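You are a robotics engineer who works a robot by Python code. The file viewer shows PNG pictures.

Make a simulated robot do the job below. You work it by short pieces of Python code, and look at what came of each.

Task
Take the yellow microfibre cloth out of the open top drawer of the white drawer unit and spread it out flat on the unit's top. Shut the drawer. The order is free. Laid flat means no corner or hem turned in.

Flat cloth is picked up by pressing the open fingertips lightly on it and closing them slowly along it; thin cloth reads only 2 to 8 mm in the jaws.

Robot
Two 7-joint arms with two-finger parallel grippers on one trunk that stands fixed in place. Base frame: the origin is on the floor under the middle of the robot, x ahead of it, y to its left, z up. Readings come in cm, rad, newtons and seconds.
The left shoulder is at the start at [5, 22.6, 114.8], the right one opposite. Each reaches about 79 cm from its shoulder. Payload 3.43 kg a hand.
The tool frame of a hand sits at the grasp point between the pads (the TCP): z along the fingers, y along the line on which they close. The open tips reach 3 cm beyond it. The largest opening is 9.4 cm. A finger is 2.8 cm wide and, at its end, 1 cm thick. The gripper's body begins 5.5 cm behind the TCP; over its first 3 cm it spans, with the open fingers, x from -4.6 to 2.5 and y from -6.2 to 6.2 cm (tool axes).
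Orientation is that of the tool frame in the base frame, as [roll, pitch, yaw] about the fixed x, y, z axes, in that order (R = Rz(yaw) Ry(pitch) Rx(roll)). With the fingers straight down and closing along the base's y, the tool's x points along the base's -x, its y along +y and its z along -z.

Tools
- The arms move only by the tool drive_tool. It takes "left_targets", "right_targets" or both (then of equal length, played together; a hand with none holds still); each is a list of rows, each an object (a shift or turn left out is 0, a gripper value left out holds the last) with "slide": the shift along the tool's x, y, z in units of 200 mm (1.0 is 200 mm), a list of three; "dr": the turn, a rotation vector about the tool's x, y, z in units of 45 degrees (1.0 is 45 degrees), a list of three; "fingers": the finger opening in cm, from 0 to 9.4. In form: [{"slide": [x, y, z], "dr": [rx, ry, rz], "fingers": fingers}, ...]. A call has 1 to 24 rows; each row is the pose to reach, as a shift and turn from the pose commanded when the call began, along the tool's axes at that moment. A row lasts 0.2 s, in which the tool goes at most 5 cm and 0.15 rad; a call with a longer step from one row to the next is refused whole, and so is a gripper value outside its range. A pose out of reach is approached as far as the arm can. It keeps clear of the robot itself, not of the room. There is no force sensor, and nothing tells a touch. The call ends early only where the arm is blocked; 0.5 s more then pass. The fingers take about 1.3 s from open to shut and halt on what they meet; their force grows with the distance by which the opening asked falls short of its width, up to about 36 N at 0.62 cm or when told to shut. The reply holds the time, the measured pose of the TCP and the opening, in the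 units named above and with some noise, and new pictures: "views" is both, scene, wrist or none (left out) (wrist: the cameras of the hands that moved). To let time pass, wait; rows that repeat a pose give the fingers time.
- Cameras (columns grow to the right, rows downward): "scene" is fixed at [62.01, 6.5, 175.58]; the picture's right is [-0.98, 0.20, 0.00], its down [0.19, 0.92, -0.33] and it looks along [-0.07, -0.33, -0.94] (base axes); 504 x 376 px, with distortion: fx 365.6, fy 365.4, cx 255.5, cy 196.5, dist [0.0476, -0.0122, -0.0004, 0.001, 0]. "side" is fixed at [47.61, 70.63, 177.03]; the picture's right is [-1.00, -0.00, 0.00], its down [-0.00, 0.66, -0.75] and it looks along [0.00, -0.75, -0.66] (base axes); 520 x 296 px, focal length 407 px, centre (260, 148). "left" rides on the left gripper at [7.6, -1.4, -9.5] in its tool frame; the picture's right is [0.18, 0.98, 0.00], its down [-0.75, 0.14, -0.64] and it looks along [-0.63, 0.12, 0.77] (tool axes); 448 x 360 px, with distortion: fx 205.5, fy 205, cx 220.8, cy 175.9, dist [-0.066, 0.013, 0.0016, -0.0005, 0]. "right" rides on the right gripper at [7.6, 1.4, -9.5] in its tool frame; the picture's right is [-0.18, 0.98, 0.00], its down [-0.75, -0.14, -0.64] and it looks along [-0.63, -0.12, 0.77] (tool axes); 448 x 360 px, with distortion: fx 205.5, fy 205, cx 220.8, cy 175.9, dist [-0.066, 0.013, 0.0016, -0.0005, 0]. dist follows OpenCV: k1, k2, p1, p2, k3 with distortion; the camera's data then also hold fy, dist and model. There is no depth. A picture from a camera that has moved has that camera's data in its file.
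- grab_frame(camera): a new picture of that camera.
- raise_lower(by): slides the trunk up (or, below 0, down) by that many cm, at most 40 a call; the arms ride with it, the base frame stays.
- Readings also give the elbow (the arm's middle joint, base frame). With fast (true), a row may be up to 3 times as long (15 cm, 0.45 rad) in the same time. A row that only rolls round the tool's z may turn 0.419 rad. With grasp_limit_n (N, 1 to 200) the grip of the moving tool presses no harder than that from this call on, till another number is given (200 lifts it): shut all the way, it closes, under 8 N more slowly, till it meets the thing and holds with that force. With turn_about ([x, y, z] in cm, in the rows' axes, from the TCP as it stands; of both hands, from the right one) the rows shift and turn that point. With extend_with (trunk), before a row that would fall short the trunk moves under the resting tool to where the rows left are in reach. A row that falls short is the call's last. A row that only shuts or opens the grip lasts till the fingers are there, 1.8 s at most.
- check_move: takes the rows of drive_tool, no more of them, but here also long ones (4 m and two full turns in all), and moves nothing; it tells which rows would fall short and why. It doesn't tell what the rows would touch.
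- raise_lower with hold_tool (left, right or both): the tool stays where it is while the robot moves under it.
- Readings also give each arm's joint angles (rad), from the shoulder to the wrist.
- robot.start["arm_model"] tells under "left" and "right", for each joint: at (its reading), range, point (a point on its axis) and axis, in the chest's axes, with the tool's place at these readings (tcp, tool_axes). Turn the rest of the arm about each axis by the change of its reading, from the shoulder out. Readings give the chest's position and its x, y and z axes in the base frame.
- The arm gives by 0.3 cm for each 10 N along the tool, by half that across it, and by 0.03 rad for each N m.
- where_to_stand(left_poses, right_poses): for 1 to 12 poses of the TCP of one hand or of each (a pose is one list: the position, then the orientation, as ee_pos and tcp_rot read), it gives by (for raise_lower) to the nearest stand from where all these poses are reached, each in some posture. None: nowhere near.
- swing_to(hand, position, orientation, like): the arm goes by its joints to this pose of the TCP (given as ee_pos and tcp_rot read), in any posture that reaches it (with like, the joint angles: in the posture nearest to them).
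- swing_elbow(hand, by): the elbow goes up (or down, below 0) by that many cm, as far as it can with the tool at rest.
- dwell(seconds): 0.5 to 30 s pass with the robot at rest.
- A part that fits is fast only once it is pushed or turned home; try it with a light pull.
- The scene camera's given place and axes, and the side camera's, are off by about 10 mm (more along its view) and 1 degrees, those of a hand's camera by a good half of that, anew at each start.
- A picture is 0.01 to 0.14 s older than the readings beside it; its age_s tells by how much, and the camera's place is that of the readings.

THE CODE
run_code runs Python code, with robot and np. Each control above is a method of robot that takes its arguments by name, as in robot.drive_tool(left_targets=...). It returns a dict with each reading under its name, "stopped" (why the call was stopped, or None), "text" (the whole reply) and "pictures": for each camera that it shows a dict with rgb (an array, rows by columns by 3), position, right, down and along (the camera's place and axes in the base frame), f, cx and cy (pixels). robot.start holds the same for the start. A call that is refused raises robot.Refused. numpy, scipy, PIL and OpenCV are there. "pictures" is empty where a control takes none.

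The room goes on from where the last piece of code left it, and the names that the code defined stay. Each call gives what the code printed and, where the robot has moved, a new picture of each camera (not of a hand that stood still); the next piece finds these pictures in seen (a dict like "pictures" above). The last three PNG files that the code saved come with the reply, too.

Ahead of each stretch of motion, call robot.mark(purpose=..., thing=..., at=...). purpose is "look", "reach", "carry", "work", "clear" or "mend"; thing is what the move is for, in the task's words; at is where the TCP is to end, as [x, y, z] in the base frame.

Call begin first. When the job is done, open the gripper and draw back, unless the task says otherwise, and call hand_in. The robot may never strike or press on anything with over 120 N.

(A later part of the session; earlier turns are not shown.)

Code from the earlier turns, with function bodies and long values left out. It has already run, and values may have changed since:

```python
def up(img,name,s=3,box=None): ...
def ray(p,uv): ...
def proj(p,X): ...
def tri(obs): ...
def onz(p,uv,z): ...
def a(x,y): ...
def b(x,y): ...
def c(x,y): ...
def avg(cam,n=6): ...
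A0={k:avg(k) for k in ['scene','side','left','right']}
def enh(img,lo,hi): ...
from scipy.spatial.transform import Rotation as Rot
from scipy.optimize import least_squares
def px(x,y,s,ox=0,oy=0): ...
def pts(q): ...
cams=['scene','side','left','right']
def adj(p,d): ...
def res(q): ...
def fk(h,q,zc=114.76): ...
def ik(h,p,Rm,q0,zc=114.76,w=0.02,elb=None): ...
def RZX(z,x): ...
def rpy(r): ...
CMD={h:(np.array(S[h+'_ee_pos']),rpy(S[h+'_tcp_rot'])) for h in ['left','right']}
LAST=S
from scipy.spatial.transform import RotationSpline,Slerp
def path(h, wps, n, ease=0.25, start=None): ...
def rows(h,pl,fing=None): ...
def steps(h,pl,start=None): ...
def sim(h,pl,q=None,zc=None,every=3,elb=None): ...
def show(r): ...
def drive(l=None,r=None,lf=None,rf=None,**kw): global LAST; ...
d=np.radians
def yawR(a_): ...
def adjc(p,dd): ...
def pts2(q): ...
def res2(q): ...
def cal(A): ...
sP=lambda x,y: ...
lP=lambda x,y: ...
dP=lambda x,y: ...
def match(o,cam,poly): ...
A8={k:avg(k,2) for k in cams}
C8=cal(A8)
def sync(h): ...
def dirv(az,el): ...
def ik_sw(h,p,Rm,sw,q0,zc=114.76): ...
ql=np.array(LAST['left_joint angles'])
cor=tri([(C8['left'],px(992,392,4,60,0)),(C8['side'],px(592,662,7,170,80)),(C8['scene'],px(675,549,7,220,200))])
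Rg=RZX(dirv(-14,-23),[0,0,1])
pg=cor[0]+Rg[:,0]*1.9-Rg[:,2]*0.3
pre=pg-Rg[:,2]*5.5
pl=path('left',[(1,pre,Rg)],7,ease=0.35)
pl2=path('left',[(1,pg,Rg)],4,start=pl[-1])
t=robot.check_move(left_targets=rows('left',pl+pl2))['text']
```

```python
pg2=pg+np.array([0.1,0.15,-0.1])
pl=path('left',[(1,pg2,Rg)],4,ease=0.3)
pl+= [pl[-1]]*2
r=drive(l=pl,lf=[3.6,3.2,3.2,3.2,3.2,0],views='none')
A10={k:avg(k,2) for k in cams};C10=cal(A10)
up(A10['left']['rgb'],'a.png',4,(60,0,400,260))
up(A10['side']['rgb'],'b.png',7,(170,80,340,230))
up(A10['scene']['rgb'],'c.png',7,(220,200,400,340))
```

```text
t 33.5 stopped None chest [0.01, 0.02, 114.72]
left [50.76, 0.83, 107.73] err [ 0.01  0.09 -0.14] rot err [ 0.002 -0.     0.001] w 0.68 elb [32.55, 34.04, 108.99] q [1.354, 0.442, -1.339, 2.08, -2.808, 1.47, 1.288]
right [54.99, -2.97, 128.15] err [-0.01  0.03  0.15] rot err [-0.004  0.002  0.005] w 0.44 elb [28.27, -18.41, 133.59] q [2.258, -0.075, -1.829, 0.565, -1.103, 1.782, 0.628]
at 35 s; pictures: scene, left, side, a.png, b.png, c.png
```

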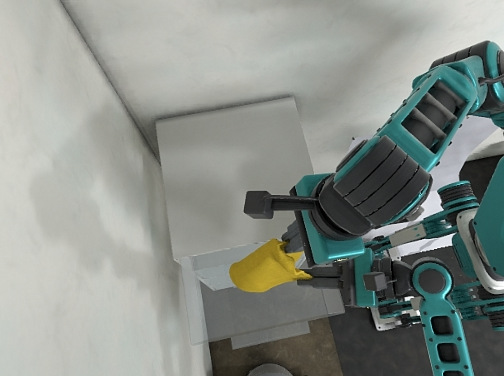

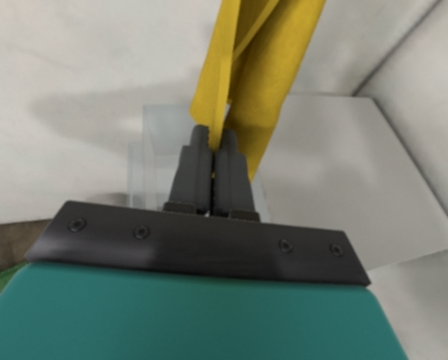

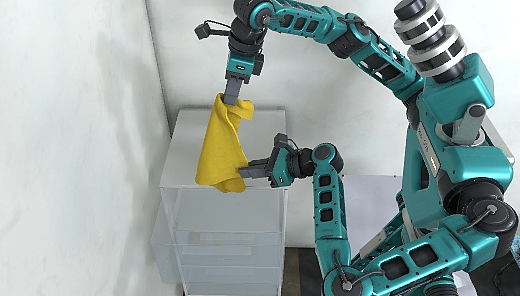

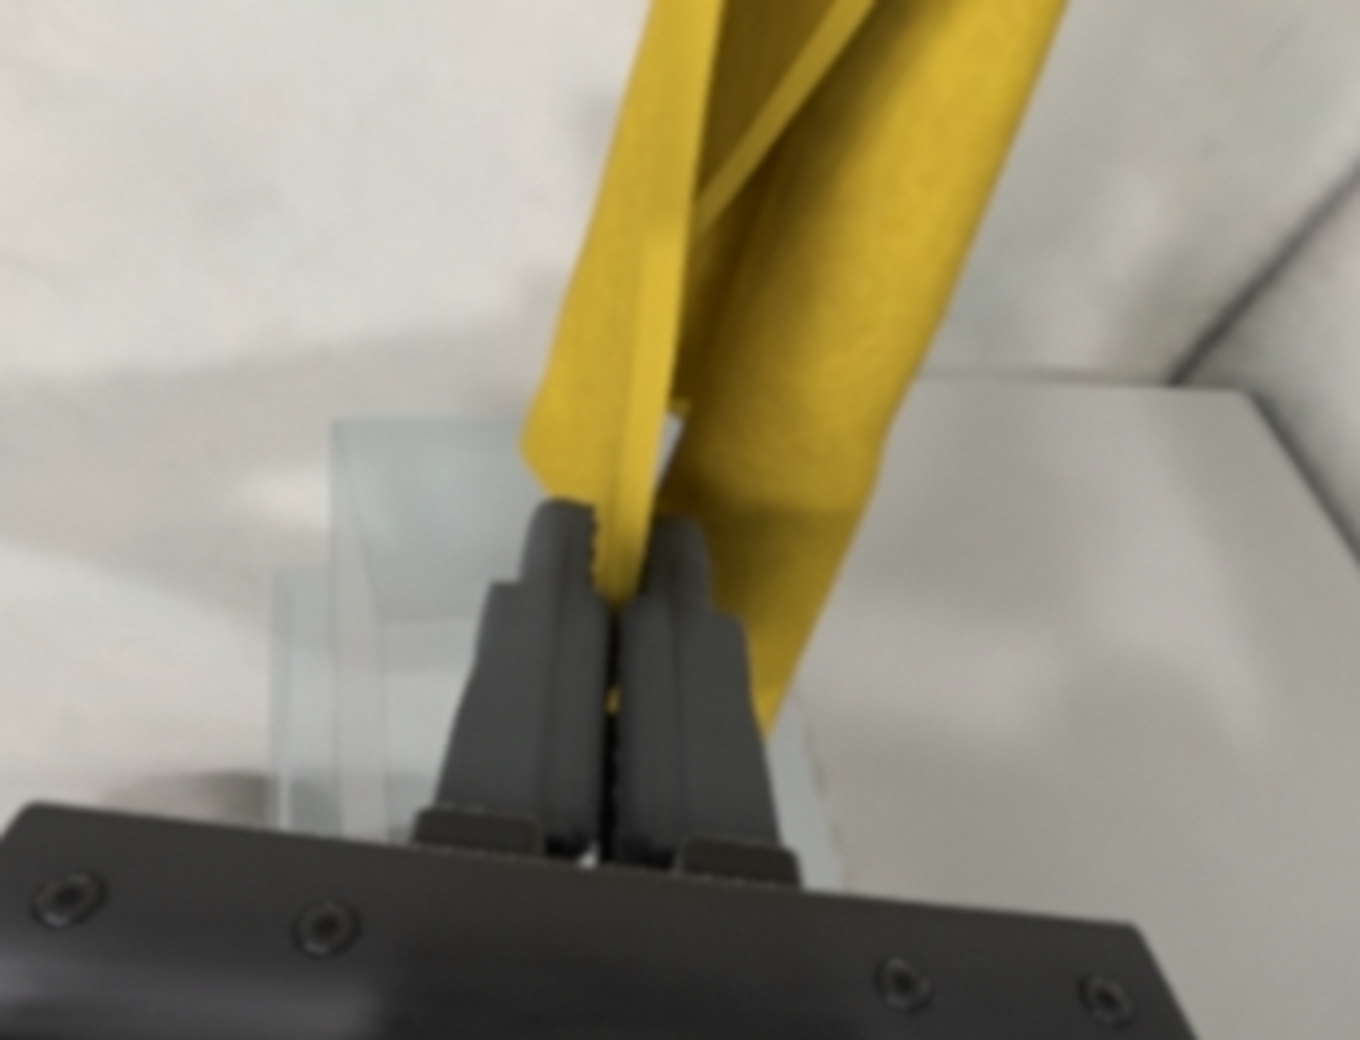

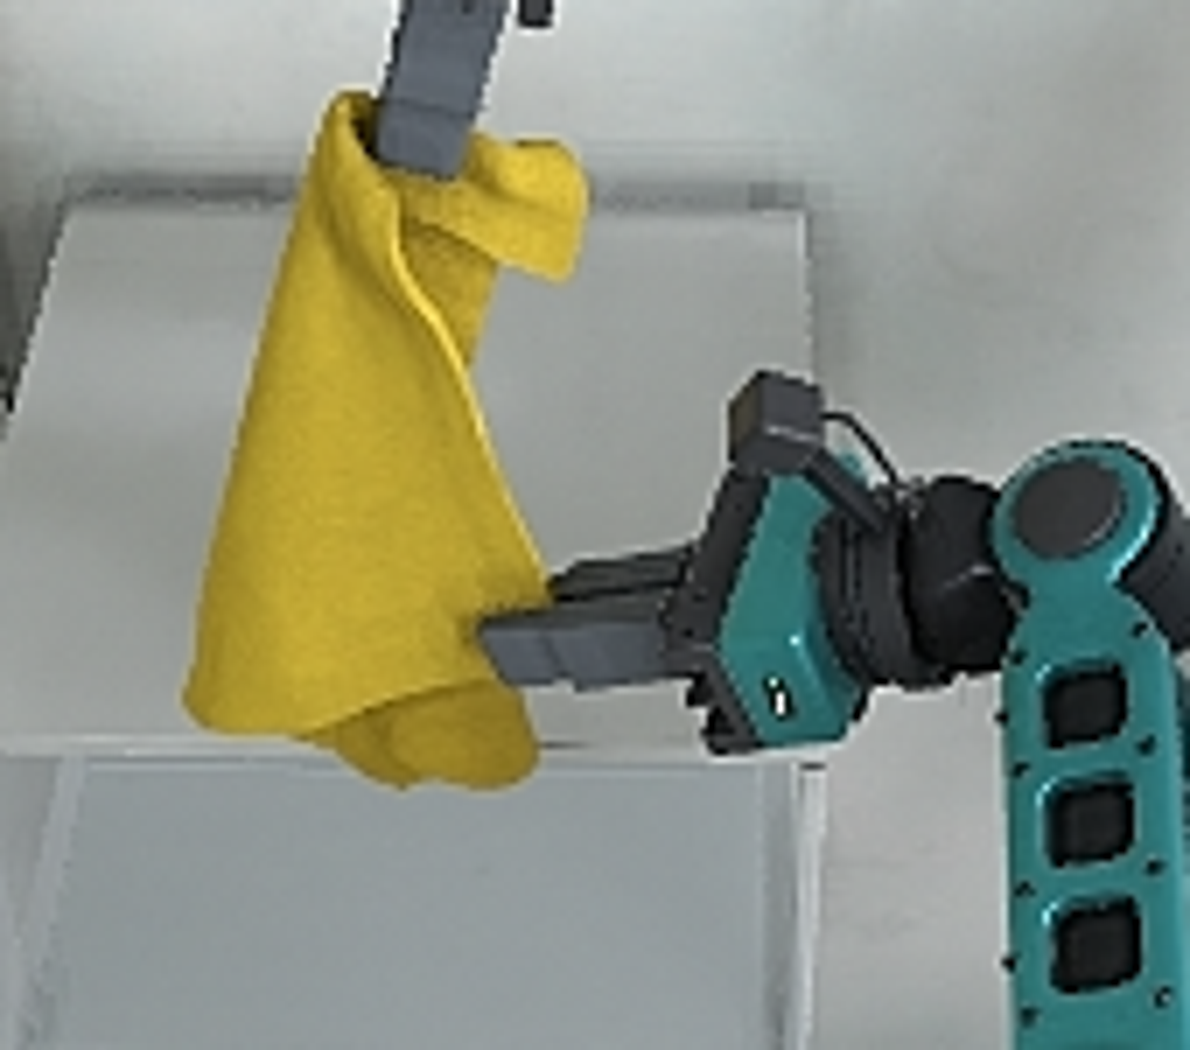

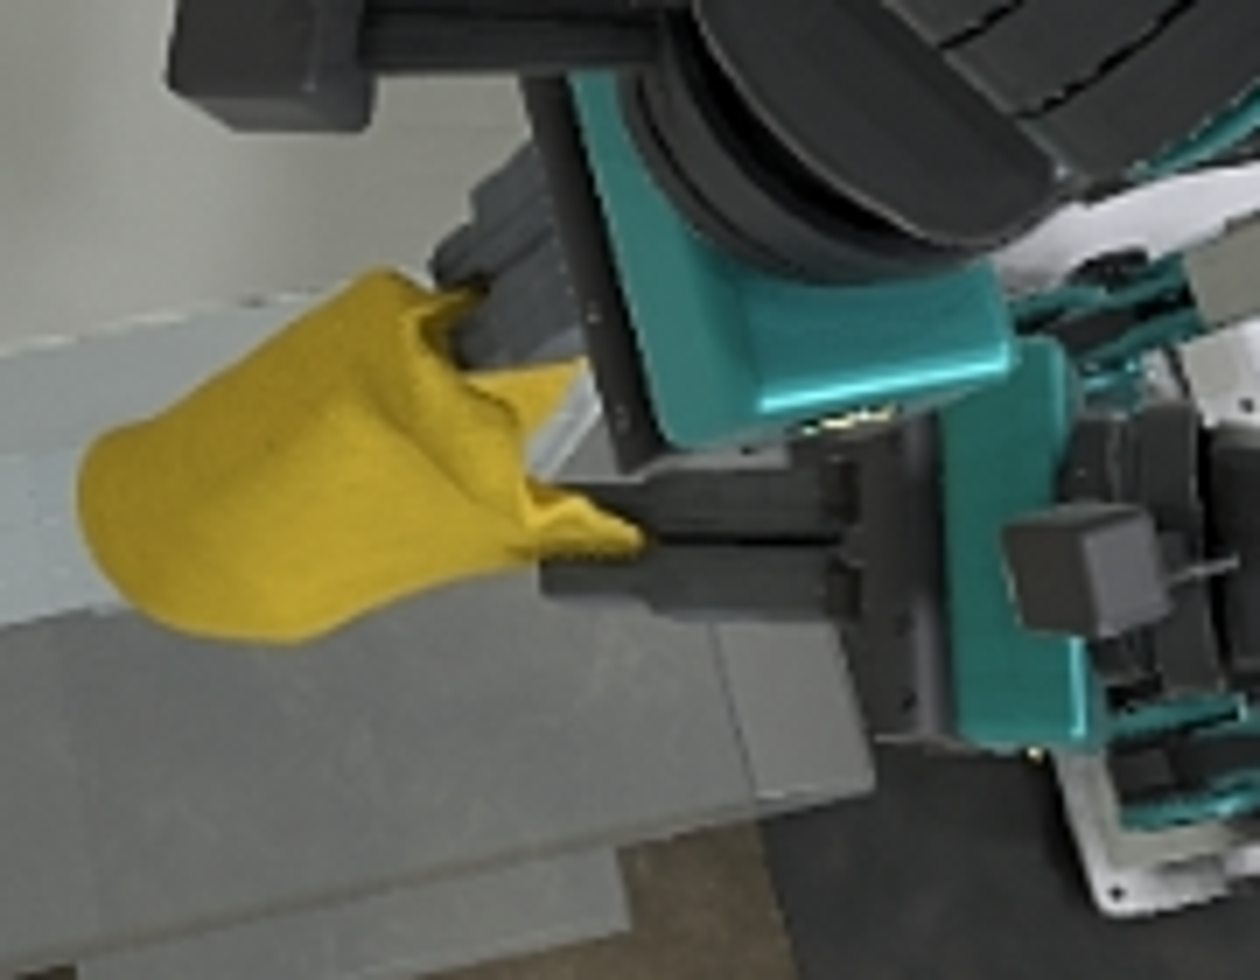

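```python
def tips2tcp(pl):return [(p-3*Rm[:,2],Rm) for p,Rm in pl]
def tipstart(h):return (CMD[h][0]+3*CMD[h][1][:,2],CMD[h][1])
def tpath(h,wps,n,ease=0.25,start=None):
    st=tipstart(h) if start is None else (start[0]+3*start[1][:,2],start[1])
    return tips2tcp(path(h,wps,n,ease,start=st))
def sl(Ra,Rb,u):return Slerp([0,1],Rot.from_matrix([Ra,Rb]))(u).as_matrix()
RL1=RZX(dirv(-12,-20),[0,-1,0]);RR1=RZX(dirv(-5,-42),[0,1,0])
pl=tpath('left',[(0.3,[57,-2,110.5],sl(CMD['left'][1],RL1,0.3)),(0.65,[64.5,-8,118],sl(CMD['left'][1],RL1,0.68)),(1,[71.5,-16.8,121.5],RL1)],24,ease=0.25)
pr=tpath('right',[(0.3,[60,-14.5,125],sl(CMD['right'][1],RR1,0.33)),(0.65,[66.5,-28.5,123],sl(CMD['right'][1],RR1,0.72)),(1,[72,-40.2,118.5],RR1)],24,ease=0.25)
print(steps('left',pl),steps('right',pr))
print([round(np.linalg.norm(a_[0]+3*a_[1][:,2]-b_[0]-3*b_[1][:,2]),1) for a_,b_ in zip(pl,pr)])
qL=sim('left',pl,every=4);qR=sim('right',pr,every=4)
print(robot.check_move(left_targets=rows('left',pl),right_targets=rows('right',pr))['text'])
RL2=RZX(dirv(-3,-38),[0,-1,0]);RR2=RZX([0.15,-0.1,-1],[0,1,0])
pl2=tpath('left',[(1,[46.4,-17,89],RL2)],16,start=pl[-1]);pr2=tpath('right',[(1,[50.6,-41.3,88.2],RR2)],16,start=pr[-1])
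sim('left',pl2,qL,every=4);sim('right',pr2,qR,every=4)
```

```text
(np.float64(1.94), 0.082) (np.float64(2.29), 0.092)
[np.float64(18.8), np.float64(18.7), np.float64(18.7), np.float64(18.7), np.float64(18.8), np.float64(18.9), np.float64(19.1), np.float64(19.4), np.float64(19.6), np.float64(19.8), np.float64(19.9), np.float64(20.1), np.float64(20.4), np.float64(20.7), np.float64(21.2), np.float64(21.7), np.float64(22.1), np.float64(22.5), np.float64(22.8), np.float64(23.1), np.float64(23.3), np.float64(23.4), np.float64(23.5), np.float64(23.6)]
3 [ 51.8   0.2 109. ] q [ 1.43  0.43 -1.37  2.03 -2.76  1.45  1.15] e0.00 elb [ 33.  33. 111.] wr [ 35.   4. 116.]
7 [ 54.3  -1.4 111.6] q [ 1.55  0.36 -1.42  1.9  -2.67  1.39  0.88] e0.00 elb [ 34.  32. 115.] wr [ 37.   3. 119.]
11 [ 58.4  -4.4 116.1] q [ 1.71  0.24 -1.46  1.64 -2.55  1.28  0.52] e0.00 elb [ 35.  28. 119.] wr [ 41.  -1. 123.]
15 [ 62.9  -8.5 119.8] q [ 1.82  0.05 -1.51  1.28 -2.45  1.14  0.13] e0.00 elb [ 35.  22. 122.] wr [ 46.  -5. 127.]
19 [ 66.7 -13.2 121.9] q [ 1.86 -0.2  -1.54  0.83 -2.34  0.98 -0.27] e0.00 elb [ 33.  15. 123.] wr [ 49. -10. 128.]
23 [ 68.7 -16.2 122.5] q [ 1.87 -0.4  -1.57  0.45 -2.23  0.83 -0.56] e0.54 elb [ 31.   9. 123.] wr [ 51. -12. 129.]
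3 [ 56.2  -6.9 127.9] q [ 2.27  0.03 -1.85  0.7  -1.17  1.73  0.45] e0.00 elb [ 29. -22. 134.] wr [ 50.  -6. 146.]
7 [ 58.7 -14.1 127.7] q [ 2.29  0.21 -1.9   0.86 -1.29  1.63  0.1 ] e0.00 elb [ 28. -27. 134.] wr [ 51. -12. 145.]
11 [ 62.1 -22.2 126.6] q [ 2.27  0.39 -1.94  0.98 -1.42  1.46 -0.31] e0.00 elb [ 27. -32. 133.] wr [ 52. -19. 142.]
15 [ 65.5 -30.  124.8] q [ 2.22  0.55 -1.95  1.   -1.51  1.26 -0.73] e0.00 elb [ 27. -37. 130.] wr [ 53. -27. 139.]
19 [ 68.3 -36.6 122.3] q [ 2.12  0.65 -1.93  0.92 -1.51  1.08 -1.13] e0.00 elb [ 27. -39. 127.] wr [ 55. -35. 136.]
23 [ 69.8 -40.  120.5] q [ 2.05  0.68 -1.89  0.83 -1.47  0.99 -1.39] e0.00 elb [ 27. -40. 126.] wr [ 56. -39. 133.]
left hand would fall short: row 24 (row 24: joint 2 at its end (1 is at the shoulder); short by 0.6 cm and 0.017 rad; the last pose is in reach with the trunk moved by 5.0 cm; with extend_with the robot looks for a place from which the rows are in reach)
3 [ 63.8 -16.3 116.3] q [ 1.83 -0.26 -1.64  0.89 -2.35  1.05 -0.25] e0.00 elb [ 33.  13. 122.] wr [ 47. -13. 124.]
7 [ 56.3 -16.5 106.7] q [ 1.74 -0.21 -1.73  1.25 -2.43  1.27  0.04] e0.00 elb [ 34.  14. 119.] wr [ 40. -14. 116.]
11 [ 48.9 -16.7  97.1] q [ 1.6  -0.25 -1.83  1.43 -2.48  1.43  0.26] e0.00 elb [ 34.  13. 115.] wr [ 33. -15. 108.]
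15 [ 44.  -16.9  90.8] q [ 1.49 -0.31 -1.91  1.46 -2.51  1.5   0.38] e0.00 elb [ 33.  12. 112.] wr [ 29. -16. 103.]
3 [ 65.8 -40.2 114.8] q [ 2.06  0.81 -1.96  1.08 -1.52  1.05 -1.27] e0.00 elb [ 25. -43. 125.] wr [ 54. -39. 129.]
7 [ 59.9 -40.5 106. ] q [ 2.04  0.95 -2.04  1.34 -1.55  1.12 -1.18] e0.00 elb [ 22. -46. 123.] wr [ 51. -39. 123.]
11 [ 54.  -40.8  97. ] q [ 1.97  1.04 -2.13  1.49 -1.56  1.16 -1.12] e0.00 elb [ 21. -48. 120.] wr [ 49. -39. 115.]
15 [ 50.2 -41.   91.2] q [ 1.89  1.06 -2.18  1.54 -1.56  1.16 -1.1 ] e0.00 elb [ 21. -48. 119.] wr [ 47. -39. 110.]
at 38 s; pictures: scene, side
```

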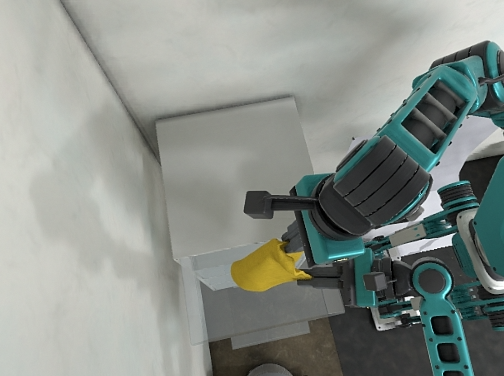

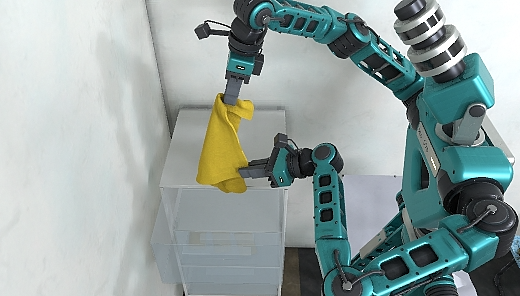

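```python
RL1=RZX(dirv(-25,-19),[0,-1,0])
pl=tpath('left',[(0.3,[57,-2,110.5],sl(CMD['left'][1],RL1,0.3)),(0.65,[64.5,-8,118],sl(CMD['left'][1],RL1,0.68)),(1,[71.5,-16.8,121.5],RL1)],24,ease=0.25)
qL=sim('left',pl,every=4)
t=robot.check_move(left_targets=rows('left',pl),right_targets=rows('right',pr))['text'];print(t)
if t.startswith('every row'):
    robot.mark(purpose='carry',thing='yellow microfibre cloth',at=pr[-1][0].tolist())
    r=drive(l=pl,r=pr,views='none')
    A11={k:avg(k,2) for k in cams};C11=cal(A11)
    up(np.hstack([A11['left']['rgb'],A11['right']['rgb']]),'a.png',2)
    up(A11['side']['rgb'],'b.png',5,(100,0,340,230))
    up(A11['scene']['rgb'],'c.png',4,(80,0,380,300))
```

```text
3 [ 51.8   0.3 108.9] q [ 1.42  0.44 -1.37  2.04 -2.78  1.42  1.15] e0.00 elb [ 33.  34. 111.] wr [ 35.   5. 116.]
7 [ 54.3  -1.2 111.5] q [ 1.54  0.41 -1.42  1.93 -2.71  1.3   0.89] e0.00 elb [ 34.  33. 114.] wr [ 37.   4. 118.]
11 [ 58.4  -4.1 116. ] q [ 1.69  0.31 -1.47  1.69 -2.58  1.14  0.53] e0.00 elb [ 34.  30. 118.] wr [ 41.   2. 122.]
15 [ 62.9  -8.1 119.7] q [ 1.8   0.16 -1.53  1.36 -2.43  0.95  0.12] e0.00 elb [ 35.  25. 122.] wr [ 46.  -1. 126.]
19 [ 66.8 -12.6 121.8] q [ 1.85 -0.06 -1.56  0.96 -2.25  0.78 -0.31] e0.00 elb [ 34.  19. 123.] wr [ 50.  -5. 128.]
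23 [ 68.9 -15.6 122.5] q [ 1.84 -0.26 -1.53  0.6  -2.09  0.69 -0.7 ] e0.00 elb [ 33.  13. 123.] wr [ 53.  -8. 129.]
every row is in reach
t 44.5 stopped None chest [-0.04, -0.01, 115.03]
left [68.94, -15.69, 122.38] err [ 0.01 -0.09 -0.1 ] rot err [0.002 0.002 0.002] w 0.53 elb [32.89, 12.91, 123.08] q [1.841, -0.264, -1.548, 0.593, -2.08, 0.681, -0.689]
right [69.8, -39.8, 120.6] err [0.02 0.21 0.09] rot err [-0.     0.001 -0.001] w 0.46 elb [27.02, -40.59, 125.46] q [2.032, 0.691, -1.847, 0.843, -1.518, 1.005, -1.375]
at 45 s; pictures: scene, right, left, side, a.png, b.png, c.png
```

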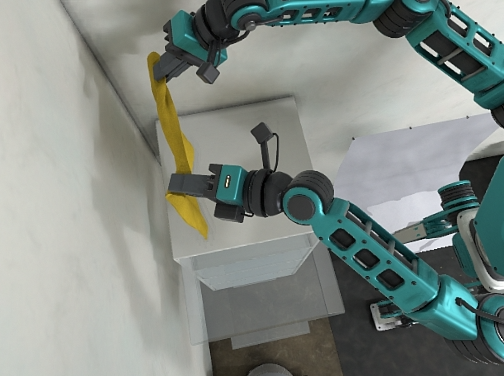

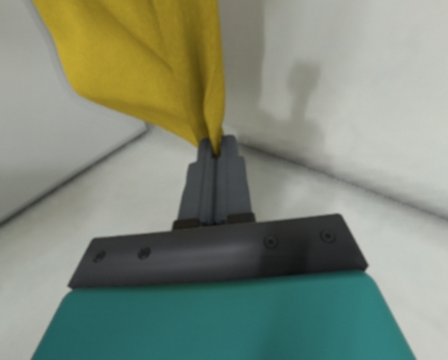

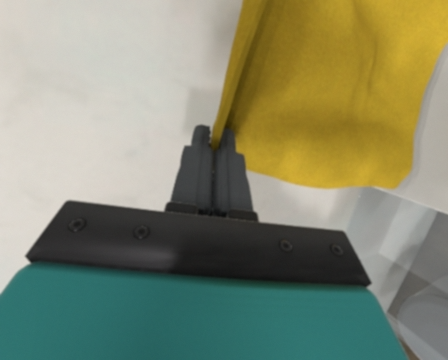

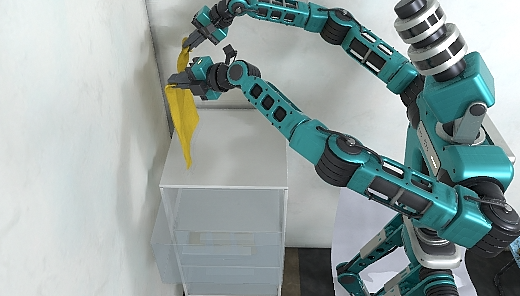

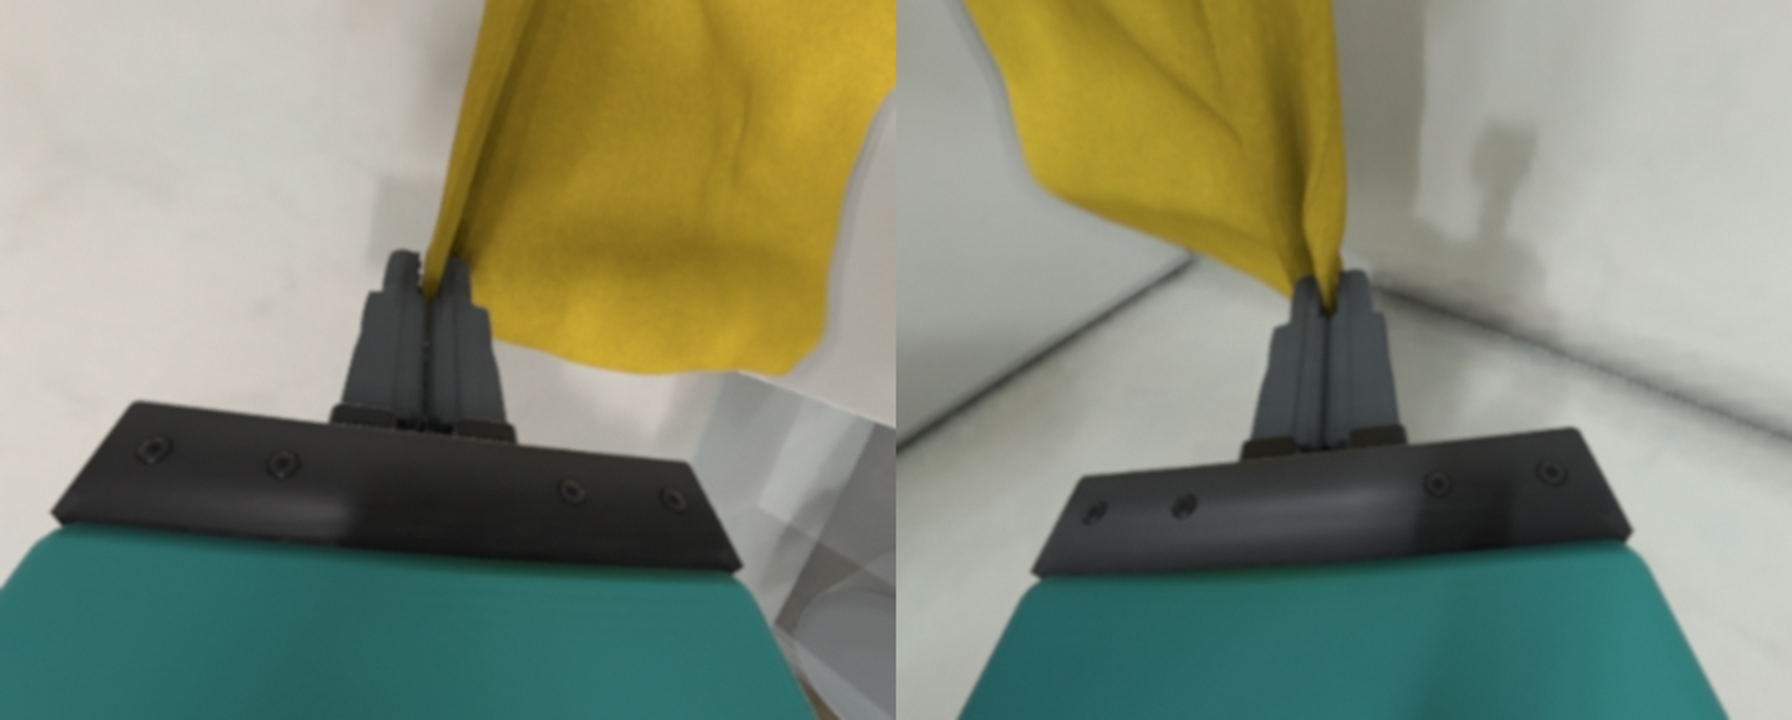

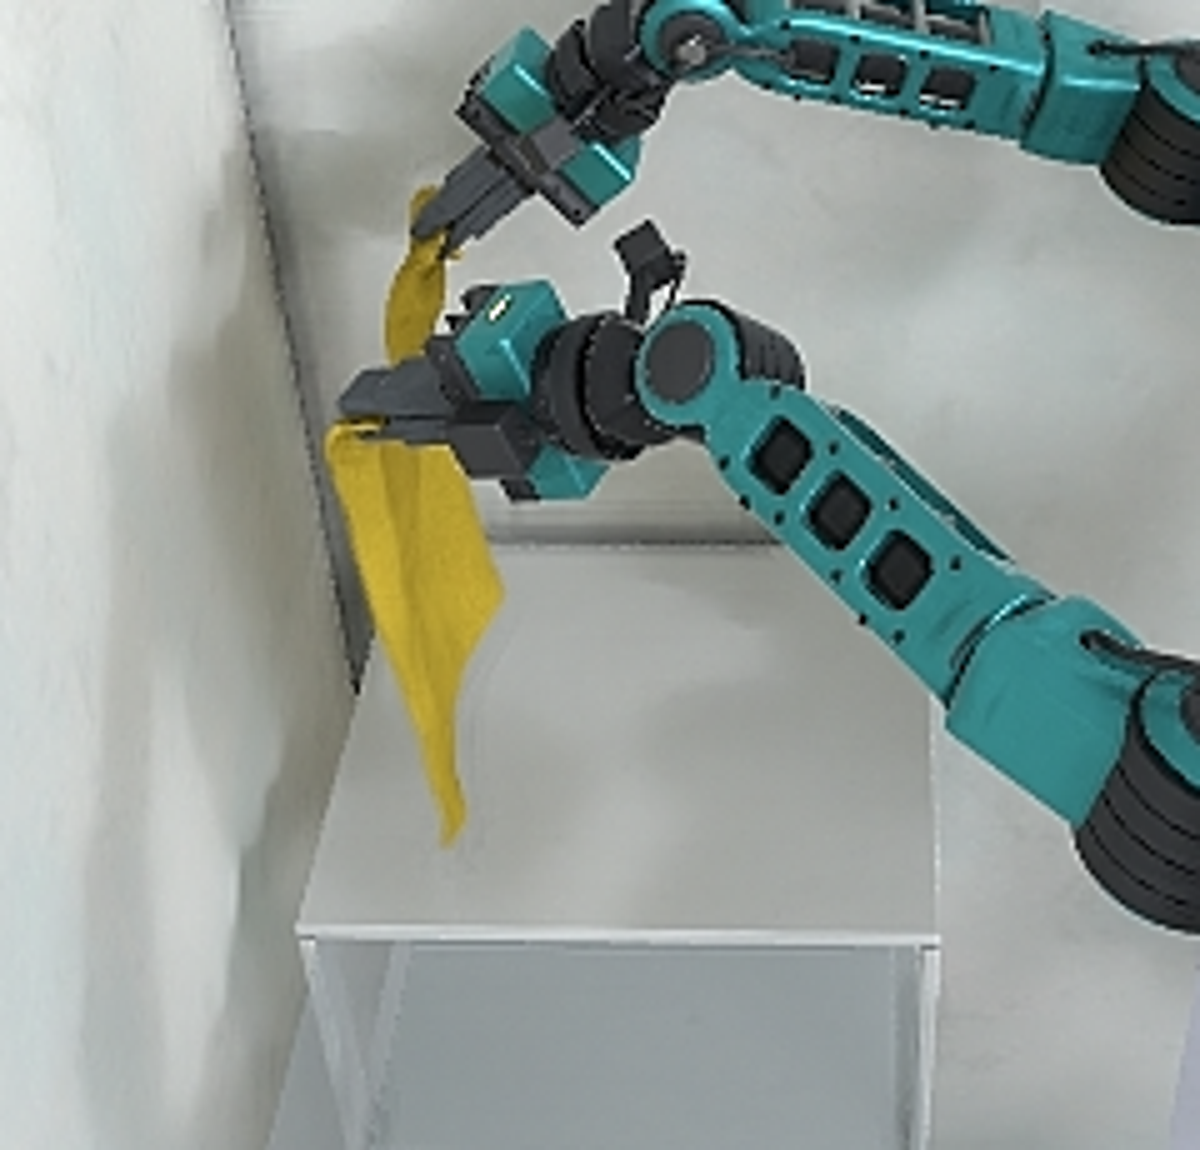

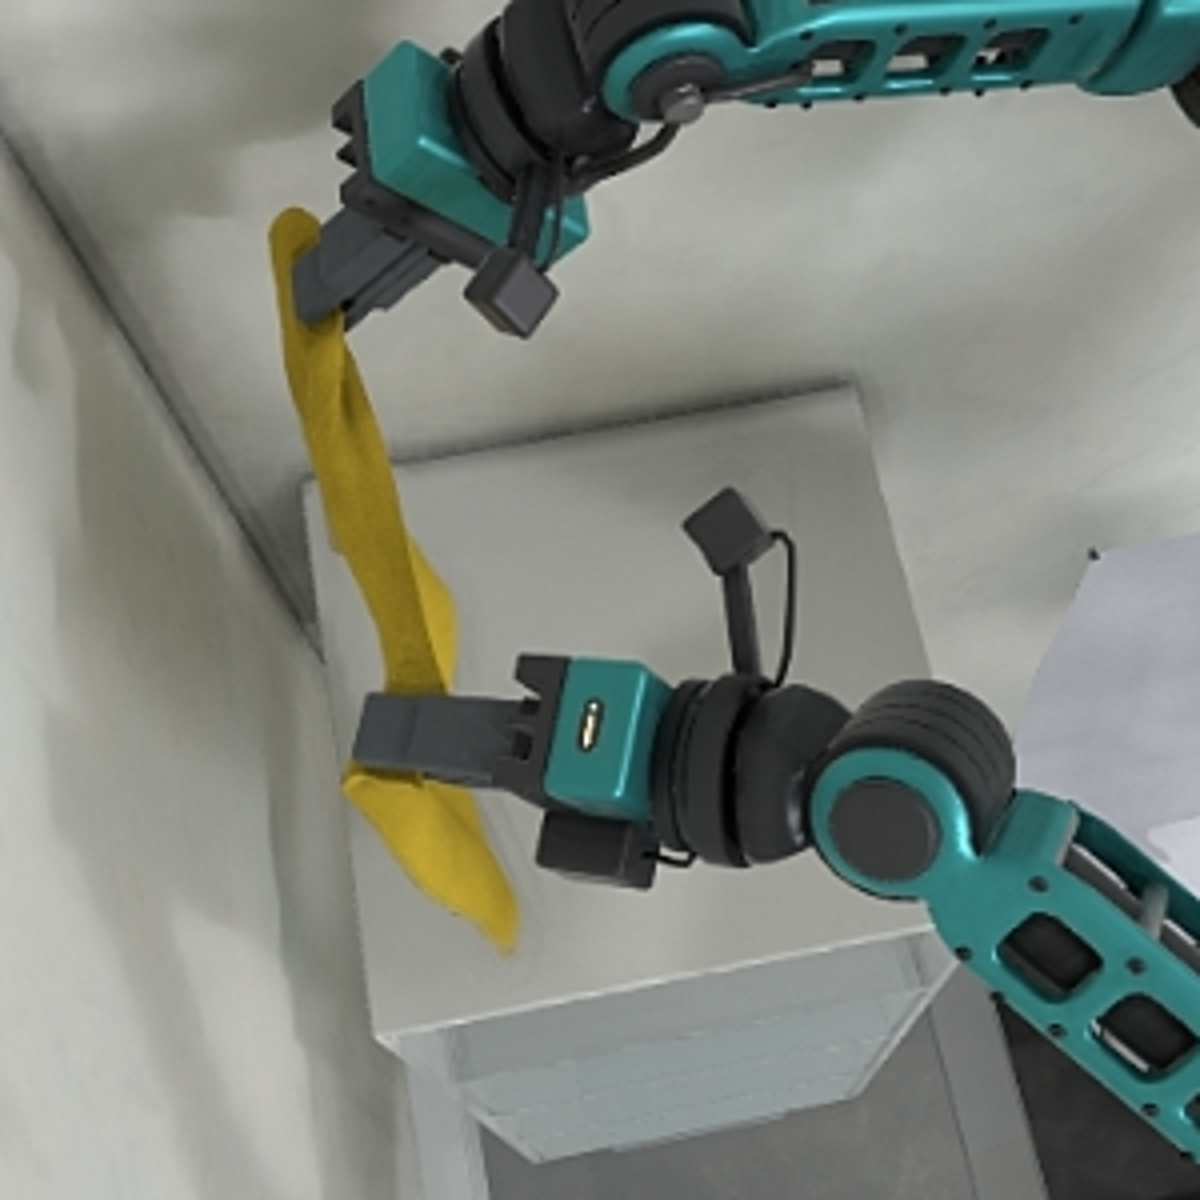

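```python
A11={k:avg(k,3) for k in cams};C11=cal(A11)
s_=lambda x,y:(C11['scene'],px(x,y,4,80,0));d_=lambda x,y:(C11['side'],px(x,y,5,100,0));l_=lambda x,y:(C11['left'],px(x,y,2));r_=lambda x,y:(C11['right'],px(x-896,y,2))
print('LB',tri([s_(510,955),d_(448,848),l_(790,375)]))
print('RB?',tri([d_(505,600),r_(1035,182)]),tri([s_(455,610),r_(1035,182)]),tri([s_(340,555),r_(1035,182)]))
for n,X in dict(a=[72,-47,92],b=[68,-45,92],c=[75,-45,92]).items():print(n,(proj(C11['scene'],X)+.5-[80,0])*4,(proj(C11['side'],X)+.5-[100,0])*5,(proj(C11['right'],X)+.5)*2+[896,0])
up(enh(A11['right']['rgb'],20,190),'a.png',4,(0,0,300,220))
up(enh(A11['left']['rgb'],20,210),'b.png',4,(160,0,448,220))
up(enh(A11['scene']['rgb'],20,190),'c.png',7,(120,40,240,250))
```

```text
LB (array([ 70.2, -13.9,  92.8]), [0.01, 0.25, 0.25])
RB? (array([ 69.5, -37.4,  92.9]), [0.15, 0.15]) (array([ 70.4, -38.3,  88.8]), [0.34, 0.34]) (array([ 71.5, -35.7, 102.5]), [3.7, 3.7])
a [[408.48601536 474.71479584]] [[490.42876949 527.33547353]] [[1130.41497491  273.90517115]]
b [[473.69011392 490.87225357]] [[542.96990541 544.60274157]] [[1074.94410582  278.90424341]]
c [[366.40862122 509.15703136]] [[444.47659015 543.57936294]] [[1149.22546245  237.40663871]]
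at 47 s; pictures: a.png, b.png, c.png
```

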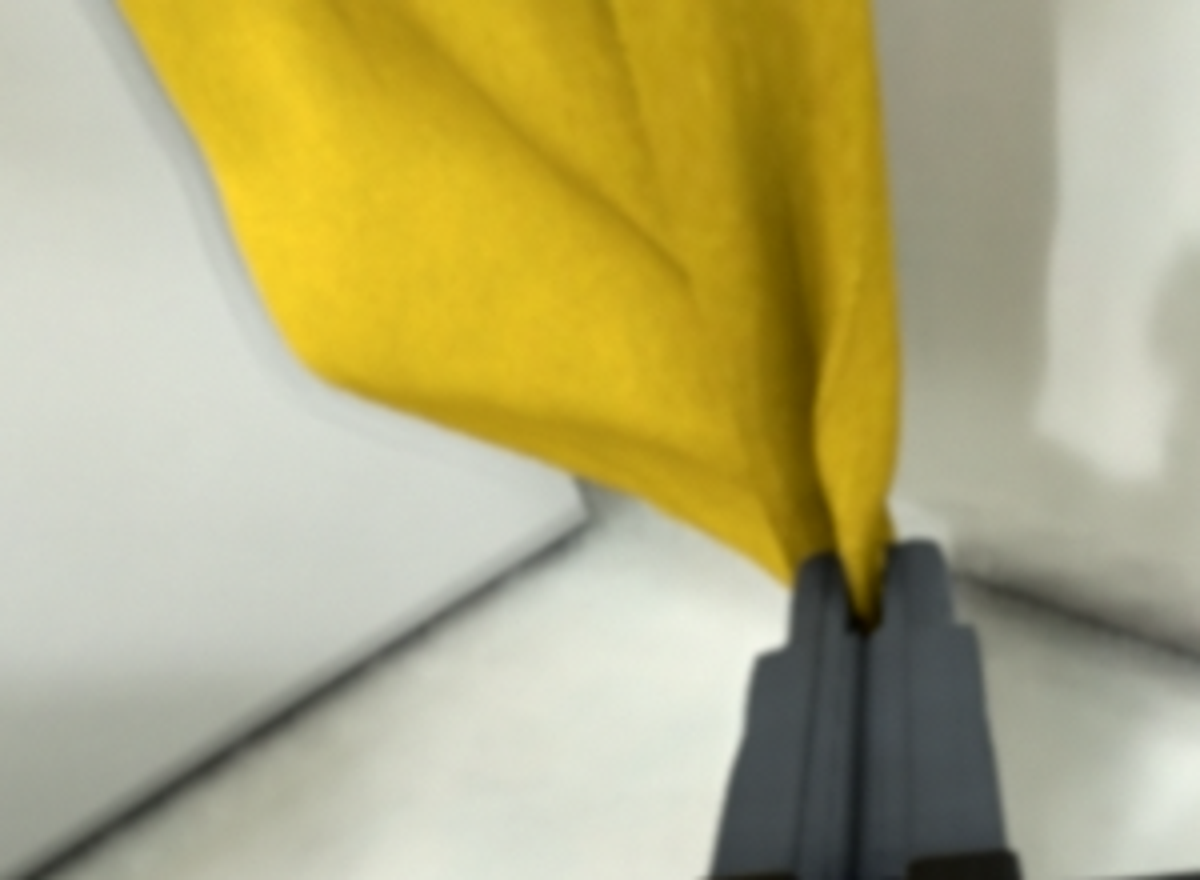

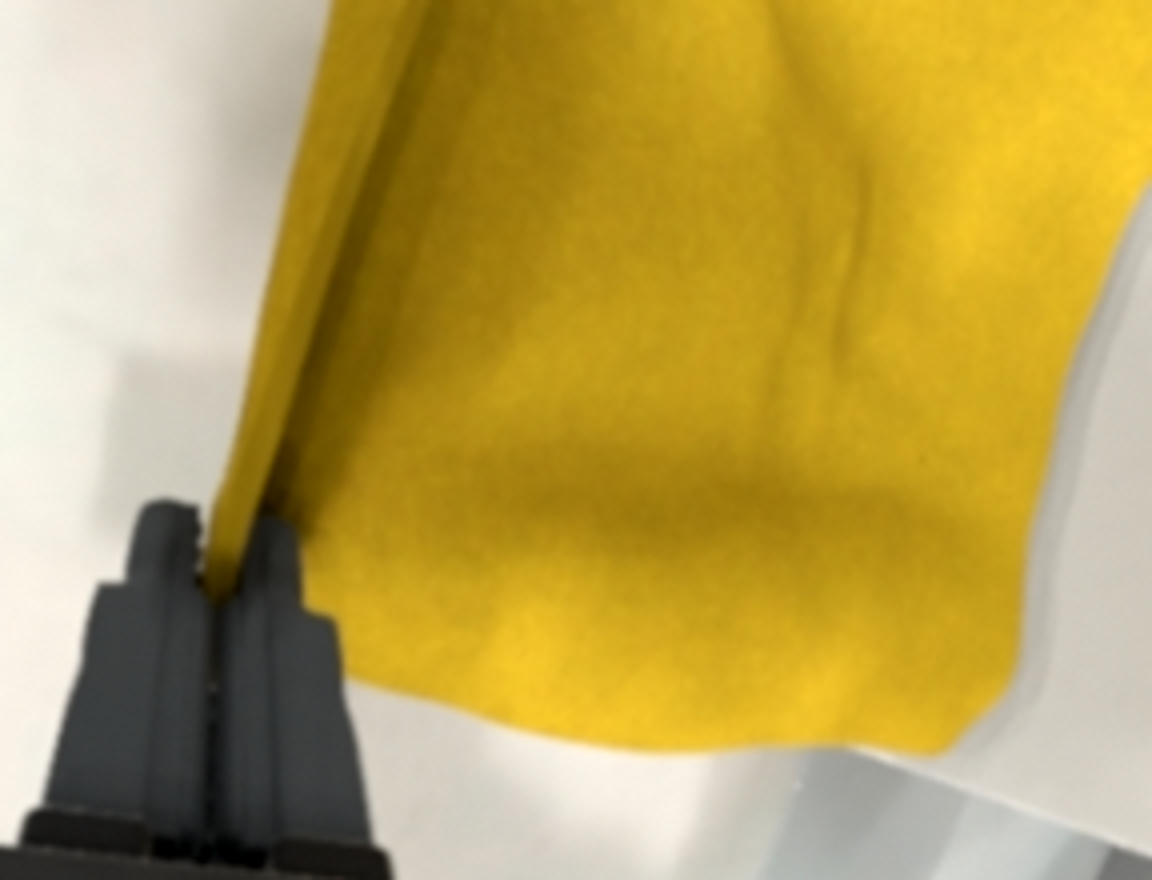

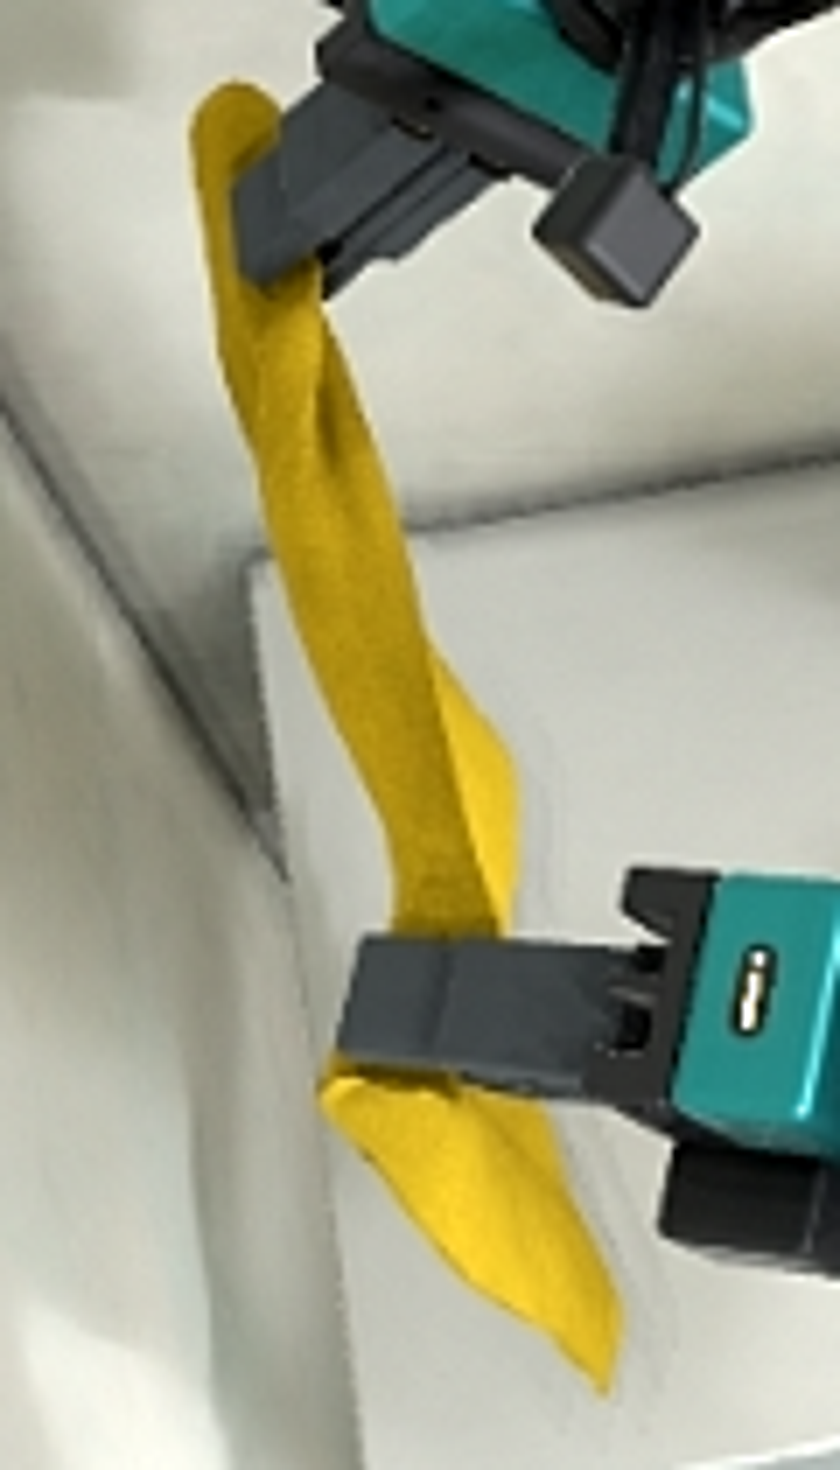

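```python
# wall corner line
C0=cal(A0)
def plane(p,u1,u2):
    o,v1=ray(p,u1);_,v2=ray(p,u2);n=np.cross(v1,v2);return n/np.linalg.norm(n),o
n1,o1=plane(C0['scene'],px(185,0,3),px(478,490,3));n2,o2=plane(C0['side'],px(436,0,3),px(514,405,3))
for z in (80,110,130):
    print(np.linalg.solve([n1[:2],n2[:2]],[n1@o1-n1[2]*z,n2@o2-n2[2]*z]).round(1))
o1,v1=ray(C0['scene'],px(330,245,3));o2,v2=ray(C0['side'],px(475,205,3))
t=np.linalg.solve(np.c_[v1[:2],-v2[:2]],(o2-o1)[:2]);print(o1+t[0]*v1,o2+t[1]*v2)
print(onz(C0['side'],px(900,742,3),0),onz(C0['scene'],px(634,1100,3),0))
qr=np.array(LAST['right_joint angles'])
RR2=RZX([0.1,-0.1,-1],[0,1,0])
for p,Rm in [CMD['right'],(np.array([74.5,-40,115]),RR1),(np.array([50.3,-41,91.2]),RR2)]:
    for sw in (10,35,50,65):
        q,e,el=ik_sw('right',p,Rm,sw,qr);print(p.round(0),sw,q.round(2),round(e,2),el.round(0))
```

```text
[ 83.4 -45.9]
[ 84.4 -49.4]
[ 85.1 -51.7]
[ 84.1576328  -48.40520395 108.61052846] [ 84.1576328  -48.40520395 106.24423624]
[ 29.5 -50.7   0. ] [85.7 19.7  0. ]
[ 70. -40. 121.] 10 [ 2.06  0.68 -1.92  0.83 -1.46  0.99 -1.39] 0.0 [ 27. -40. 126.]
[ 70. -40. 121.] 35 [ 2.24  0.58 -2.42  0.83 -1.01  0.82 -1.47] 0.0 [ 26. -38. 130.]
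[ 70. -40. 121.] 50 [ 2.3   0.5  -2.7   0.83 -0.7   0.74 -1.56] 0.0 [ 26. -36. 132.]
[ 70. -40. 121.] 65 [ 2.34  0.4  -2.95  0.83 -0.36  0.68 -1.71] 0.0 [ 27. -34. 133.]
[ 74. -40. 115.] 10 [ 1.86  0.49 -1.83  0.44 -1.38  0.91 -1.59] 0.0 [ 32. -35. 122.]
[ 74. -40. 115.] 35 [ 1.95  0.45 -2.3   0.45 -0.92  0.82 -1.64] 0.0 [ 32. -34. 124.]
[ 74. -40. 115.] 50 [ 1.99  0.4  -2.57  0.45 -0.63  0.78 -1.7 ] 0.0 [ 32. -33. 125.]
[ 74. -40. 115.] 65 [ 2.02  0.35 -2.83  0.45 -0.32  0.75 -1.78] 0.0 [ 32. -32. 125.]
[ 50. -41.  91.] 10 [ 1.65  1.08 -1.84  1.49 -1.65  1.33 -1.14] 0.0 [ 21. -48. 116.]
[ 50. -41.  91.] 35 [ 2.09  0.91 -2.54  1.49 -1.32  1.03 -1.17] 0.0 [ 23. -46. 123.]
[ 50. -41.  91.] 50 [ 2.2   0.75 -2.82  1.49 -1.08  0.86 -1.25] 0.0 [ 24. -43. 127.]
[ 50. -41.  91.] 65 [ 2.25  0.58 -3.04  1.49 -0.78  0.72 -1.4 ] 0.0 [ 26. -39. 129.]
at 47 s; pictures: none, as the robot has not moved
```

```python
ql=np.array(LAST['left_joint angles'])
RRa=RZX(dirv(-8,-40),[0,1,0])
def layR(Rend,st=None):
    a_=tpath('right',[(1,[76.8,-39.6,113.8],RRa)],5,start=st)
    return a_+tpath('right',[(1,[50,-40.3,88.2],Rend)],16,start=a_[-1])
for nm,sw,z in [('as is, back tilt',None,[-0.2,-0.28,-0.94]),('down -30',-30,[0.1,-0.2,-1]),('down -45',-45,[0.1,-0.2,-1]),('down -60',-60,[0.15,-0.2,-1])]:
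    q0_=qr if sw is None else ik_sw('right',*CMD['right'],sw,qr)[0]
    print(nm,q0_.round(2),fk('right',q0_)[2][3].round(1))
    sim('right',layR(RZX(z,[0,1,0])),q0_,every=5)
```

```text
as is, back tilt [ 2.03  0.69 -1.85  0.84 -1.52  1.   -1.38] [ 27.3 -40.4 125.2]
4 [ 74.5 -39.3 115.7] q [ 1.88  0.53 -1.84  0.57 -1.51  0.88 -1.44] e0.00 elb [ 31. -36. 123.] wr [ 60. -37. 128.]
9 [ 67.8 -39.3 109.3] q [ 1.93  0.68 -1.95  0.92 -1.55  1.1  -1.29] e0.00 elb [ 28. -40. 123.] wr [ 58. -36. 125.]
14 [ 58.8 -39.4 100. ] q [ 1.9   0.76 -2.06  1.15 -1.52  1.35 -1.22] e0.00 elb [ 27. -42. 122.] wr [ 56. -35. 118.]
19 [ 51.3 -39.5  91.8] q [ 1.79  0.77 -2.15  1.23 -1.47  1.5  -1.19] e0.00 elb [ 28. -42. 119.] wr [ 55. -34. 110.]
20 [ 50.6 -39.5  91. ] q [ 1.77  0.76 -2.15  1.23 -1.46  1.51 -1.19] e0.00 elb [ 28. -42. 119.] wr [ 54. -34. 109.]
down -30 [ 1.72  0.66 -1.06  0.83 -2.07  1.26 -1.45] [ 29.7 -39.7 119.4]
4 [ 74.5 -39.3 115.7] q [ 1.67  0.51 -1.08  0.57 -2.12  1.06 -1.5 ] e0.00 elb [ 32. -36. 119.] wr [ 60. -37. 128.]
9 [ 67.6 -39.4 109.1] q [ 1.53  0.75 -1.13  1.04 -2.11  1.3  -1.3 ] e0.00 elb [ 29. -42. 115.] wr [ 56. -37. 124.]
14 [ 58.2 -39.6  99.9] q [ 1.37  0.94 -1.19  1.38 -2.03  1.49 -1.16] e0.00 elb [ 24. -46. 112.] wr [ 52. -36. 117.]
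19 [ 50.4 -39.7  91.9] q [ 1.24  1.04 -1.26  1.55 -1.96  1.57 -1.08] e0.00 elb [ 21. -48. 110.] wr [ 48. -36. 110.]
20 [ 49.7 -39.7  91.1] q [ 1.22  1.05 -1.26  1.56 -1.96  1.58 -1.08] e0.00 elb [ 21. -48. 110.] wr [ 48. -36. 110.]
down -45 [ 1.62  0.59 -0.76  0.83 -2.29  1.35 -1.51] [ 30.9 -38.4 117.4]
4 [ 74.5 -39.3 115.7] q [ 1.6   0.46 -0.79  0.57 -2.35  1.12 -1.55] e0.00 elb [ 33. -35. 117.] wr [ 60. -37. 128.]
9 [ 67.6 -39.4 109.1] q [ 1.39  0.67 -0.81  1.04 -2.31  1.41 -1.38] e0.00 elb [ 29. -40. 112.] wr [ 56. -37. 124.]
14 [ 58.2 -39.6  99.9] q [ 1.16  0.86 -0.83  1.38 -2.21  1.63 -1.24] e0.00 elb [ 25. -45. 108.] wr [ 52. -36. 117.]
19 [ 50.4 -39.7  91.9] q [ 0.98  0.97 -0.88  1.55 -2.13  1.72 -1.16] e0.00 elb [ 21. -47. 106.] wr [ 48. -36. 110.]
20 [ 49.7 -39.7  91.1] q [ 0.97  0.98 -0.88  1.56 -2.12  1.72 -1.15] e0.00 elb [ 21. -47. 106.] wr [ 48. -36. 110.]
down -60 [ 1.55  0.51 -0.48  0.83 -2.52  1.42 -1.59] [ 32.  -36.5 115.8]
4 [ 74.5 -39.3 115.7] q [ 1.55  0.4  -0.52  0.57 -2.58  1.17 -1.62] e0.00 elb [ 33. -34. 116.] wr [ 60. -37. 128.]
9 [ 67.6 -39.4 109.1] q [ 1.28  0.57 -0.51  1.06 -2.54  1.49 -1.47] e0.00 elb [ 30. -38. 109.] wr [ 56. -37. 124.]
14 [ 58.2 -39.6  99.8] q [ 0.98  0.73 -0.49  1.42 -2.44  1.74 -1.35] e0.00 elb [ 25. -42. 104.] wr [ 51. -36. 117.]
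19 [ 50.3 -39.7  91.8] q [ 0.74  0.83 -0.48  1.6  -2.37  1.84 -1.27] e0.00 elb [ 21. -44. 101.] wr [ 47. -36. 110.]
20 [ 49.6 -39.7  91.1] q [ 0.72  0.84 -0.48  1.61 -2.36  1.85 -1.26] e0.00 elb [ 20. -45. 100.] wr [ 47. -36. 110.]
at 47 s; pictures: none, as the robot has not moved
```

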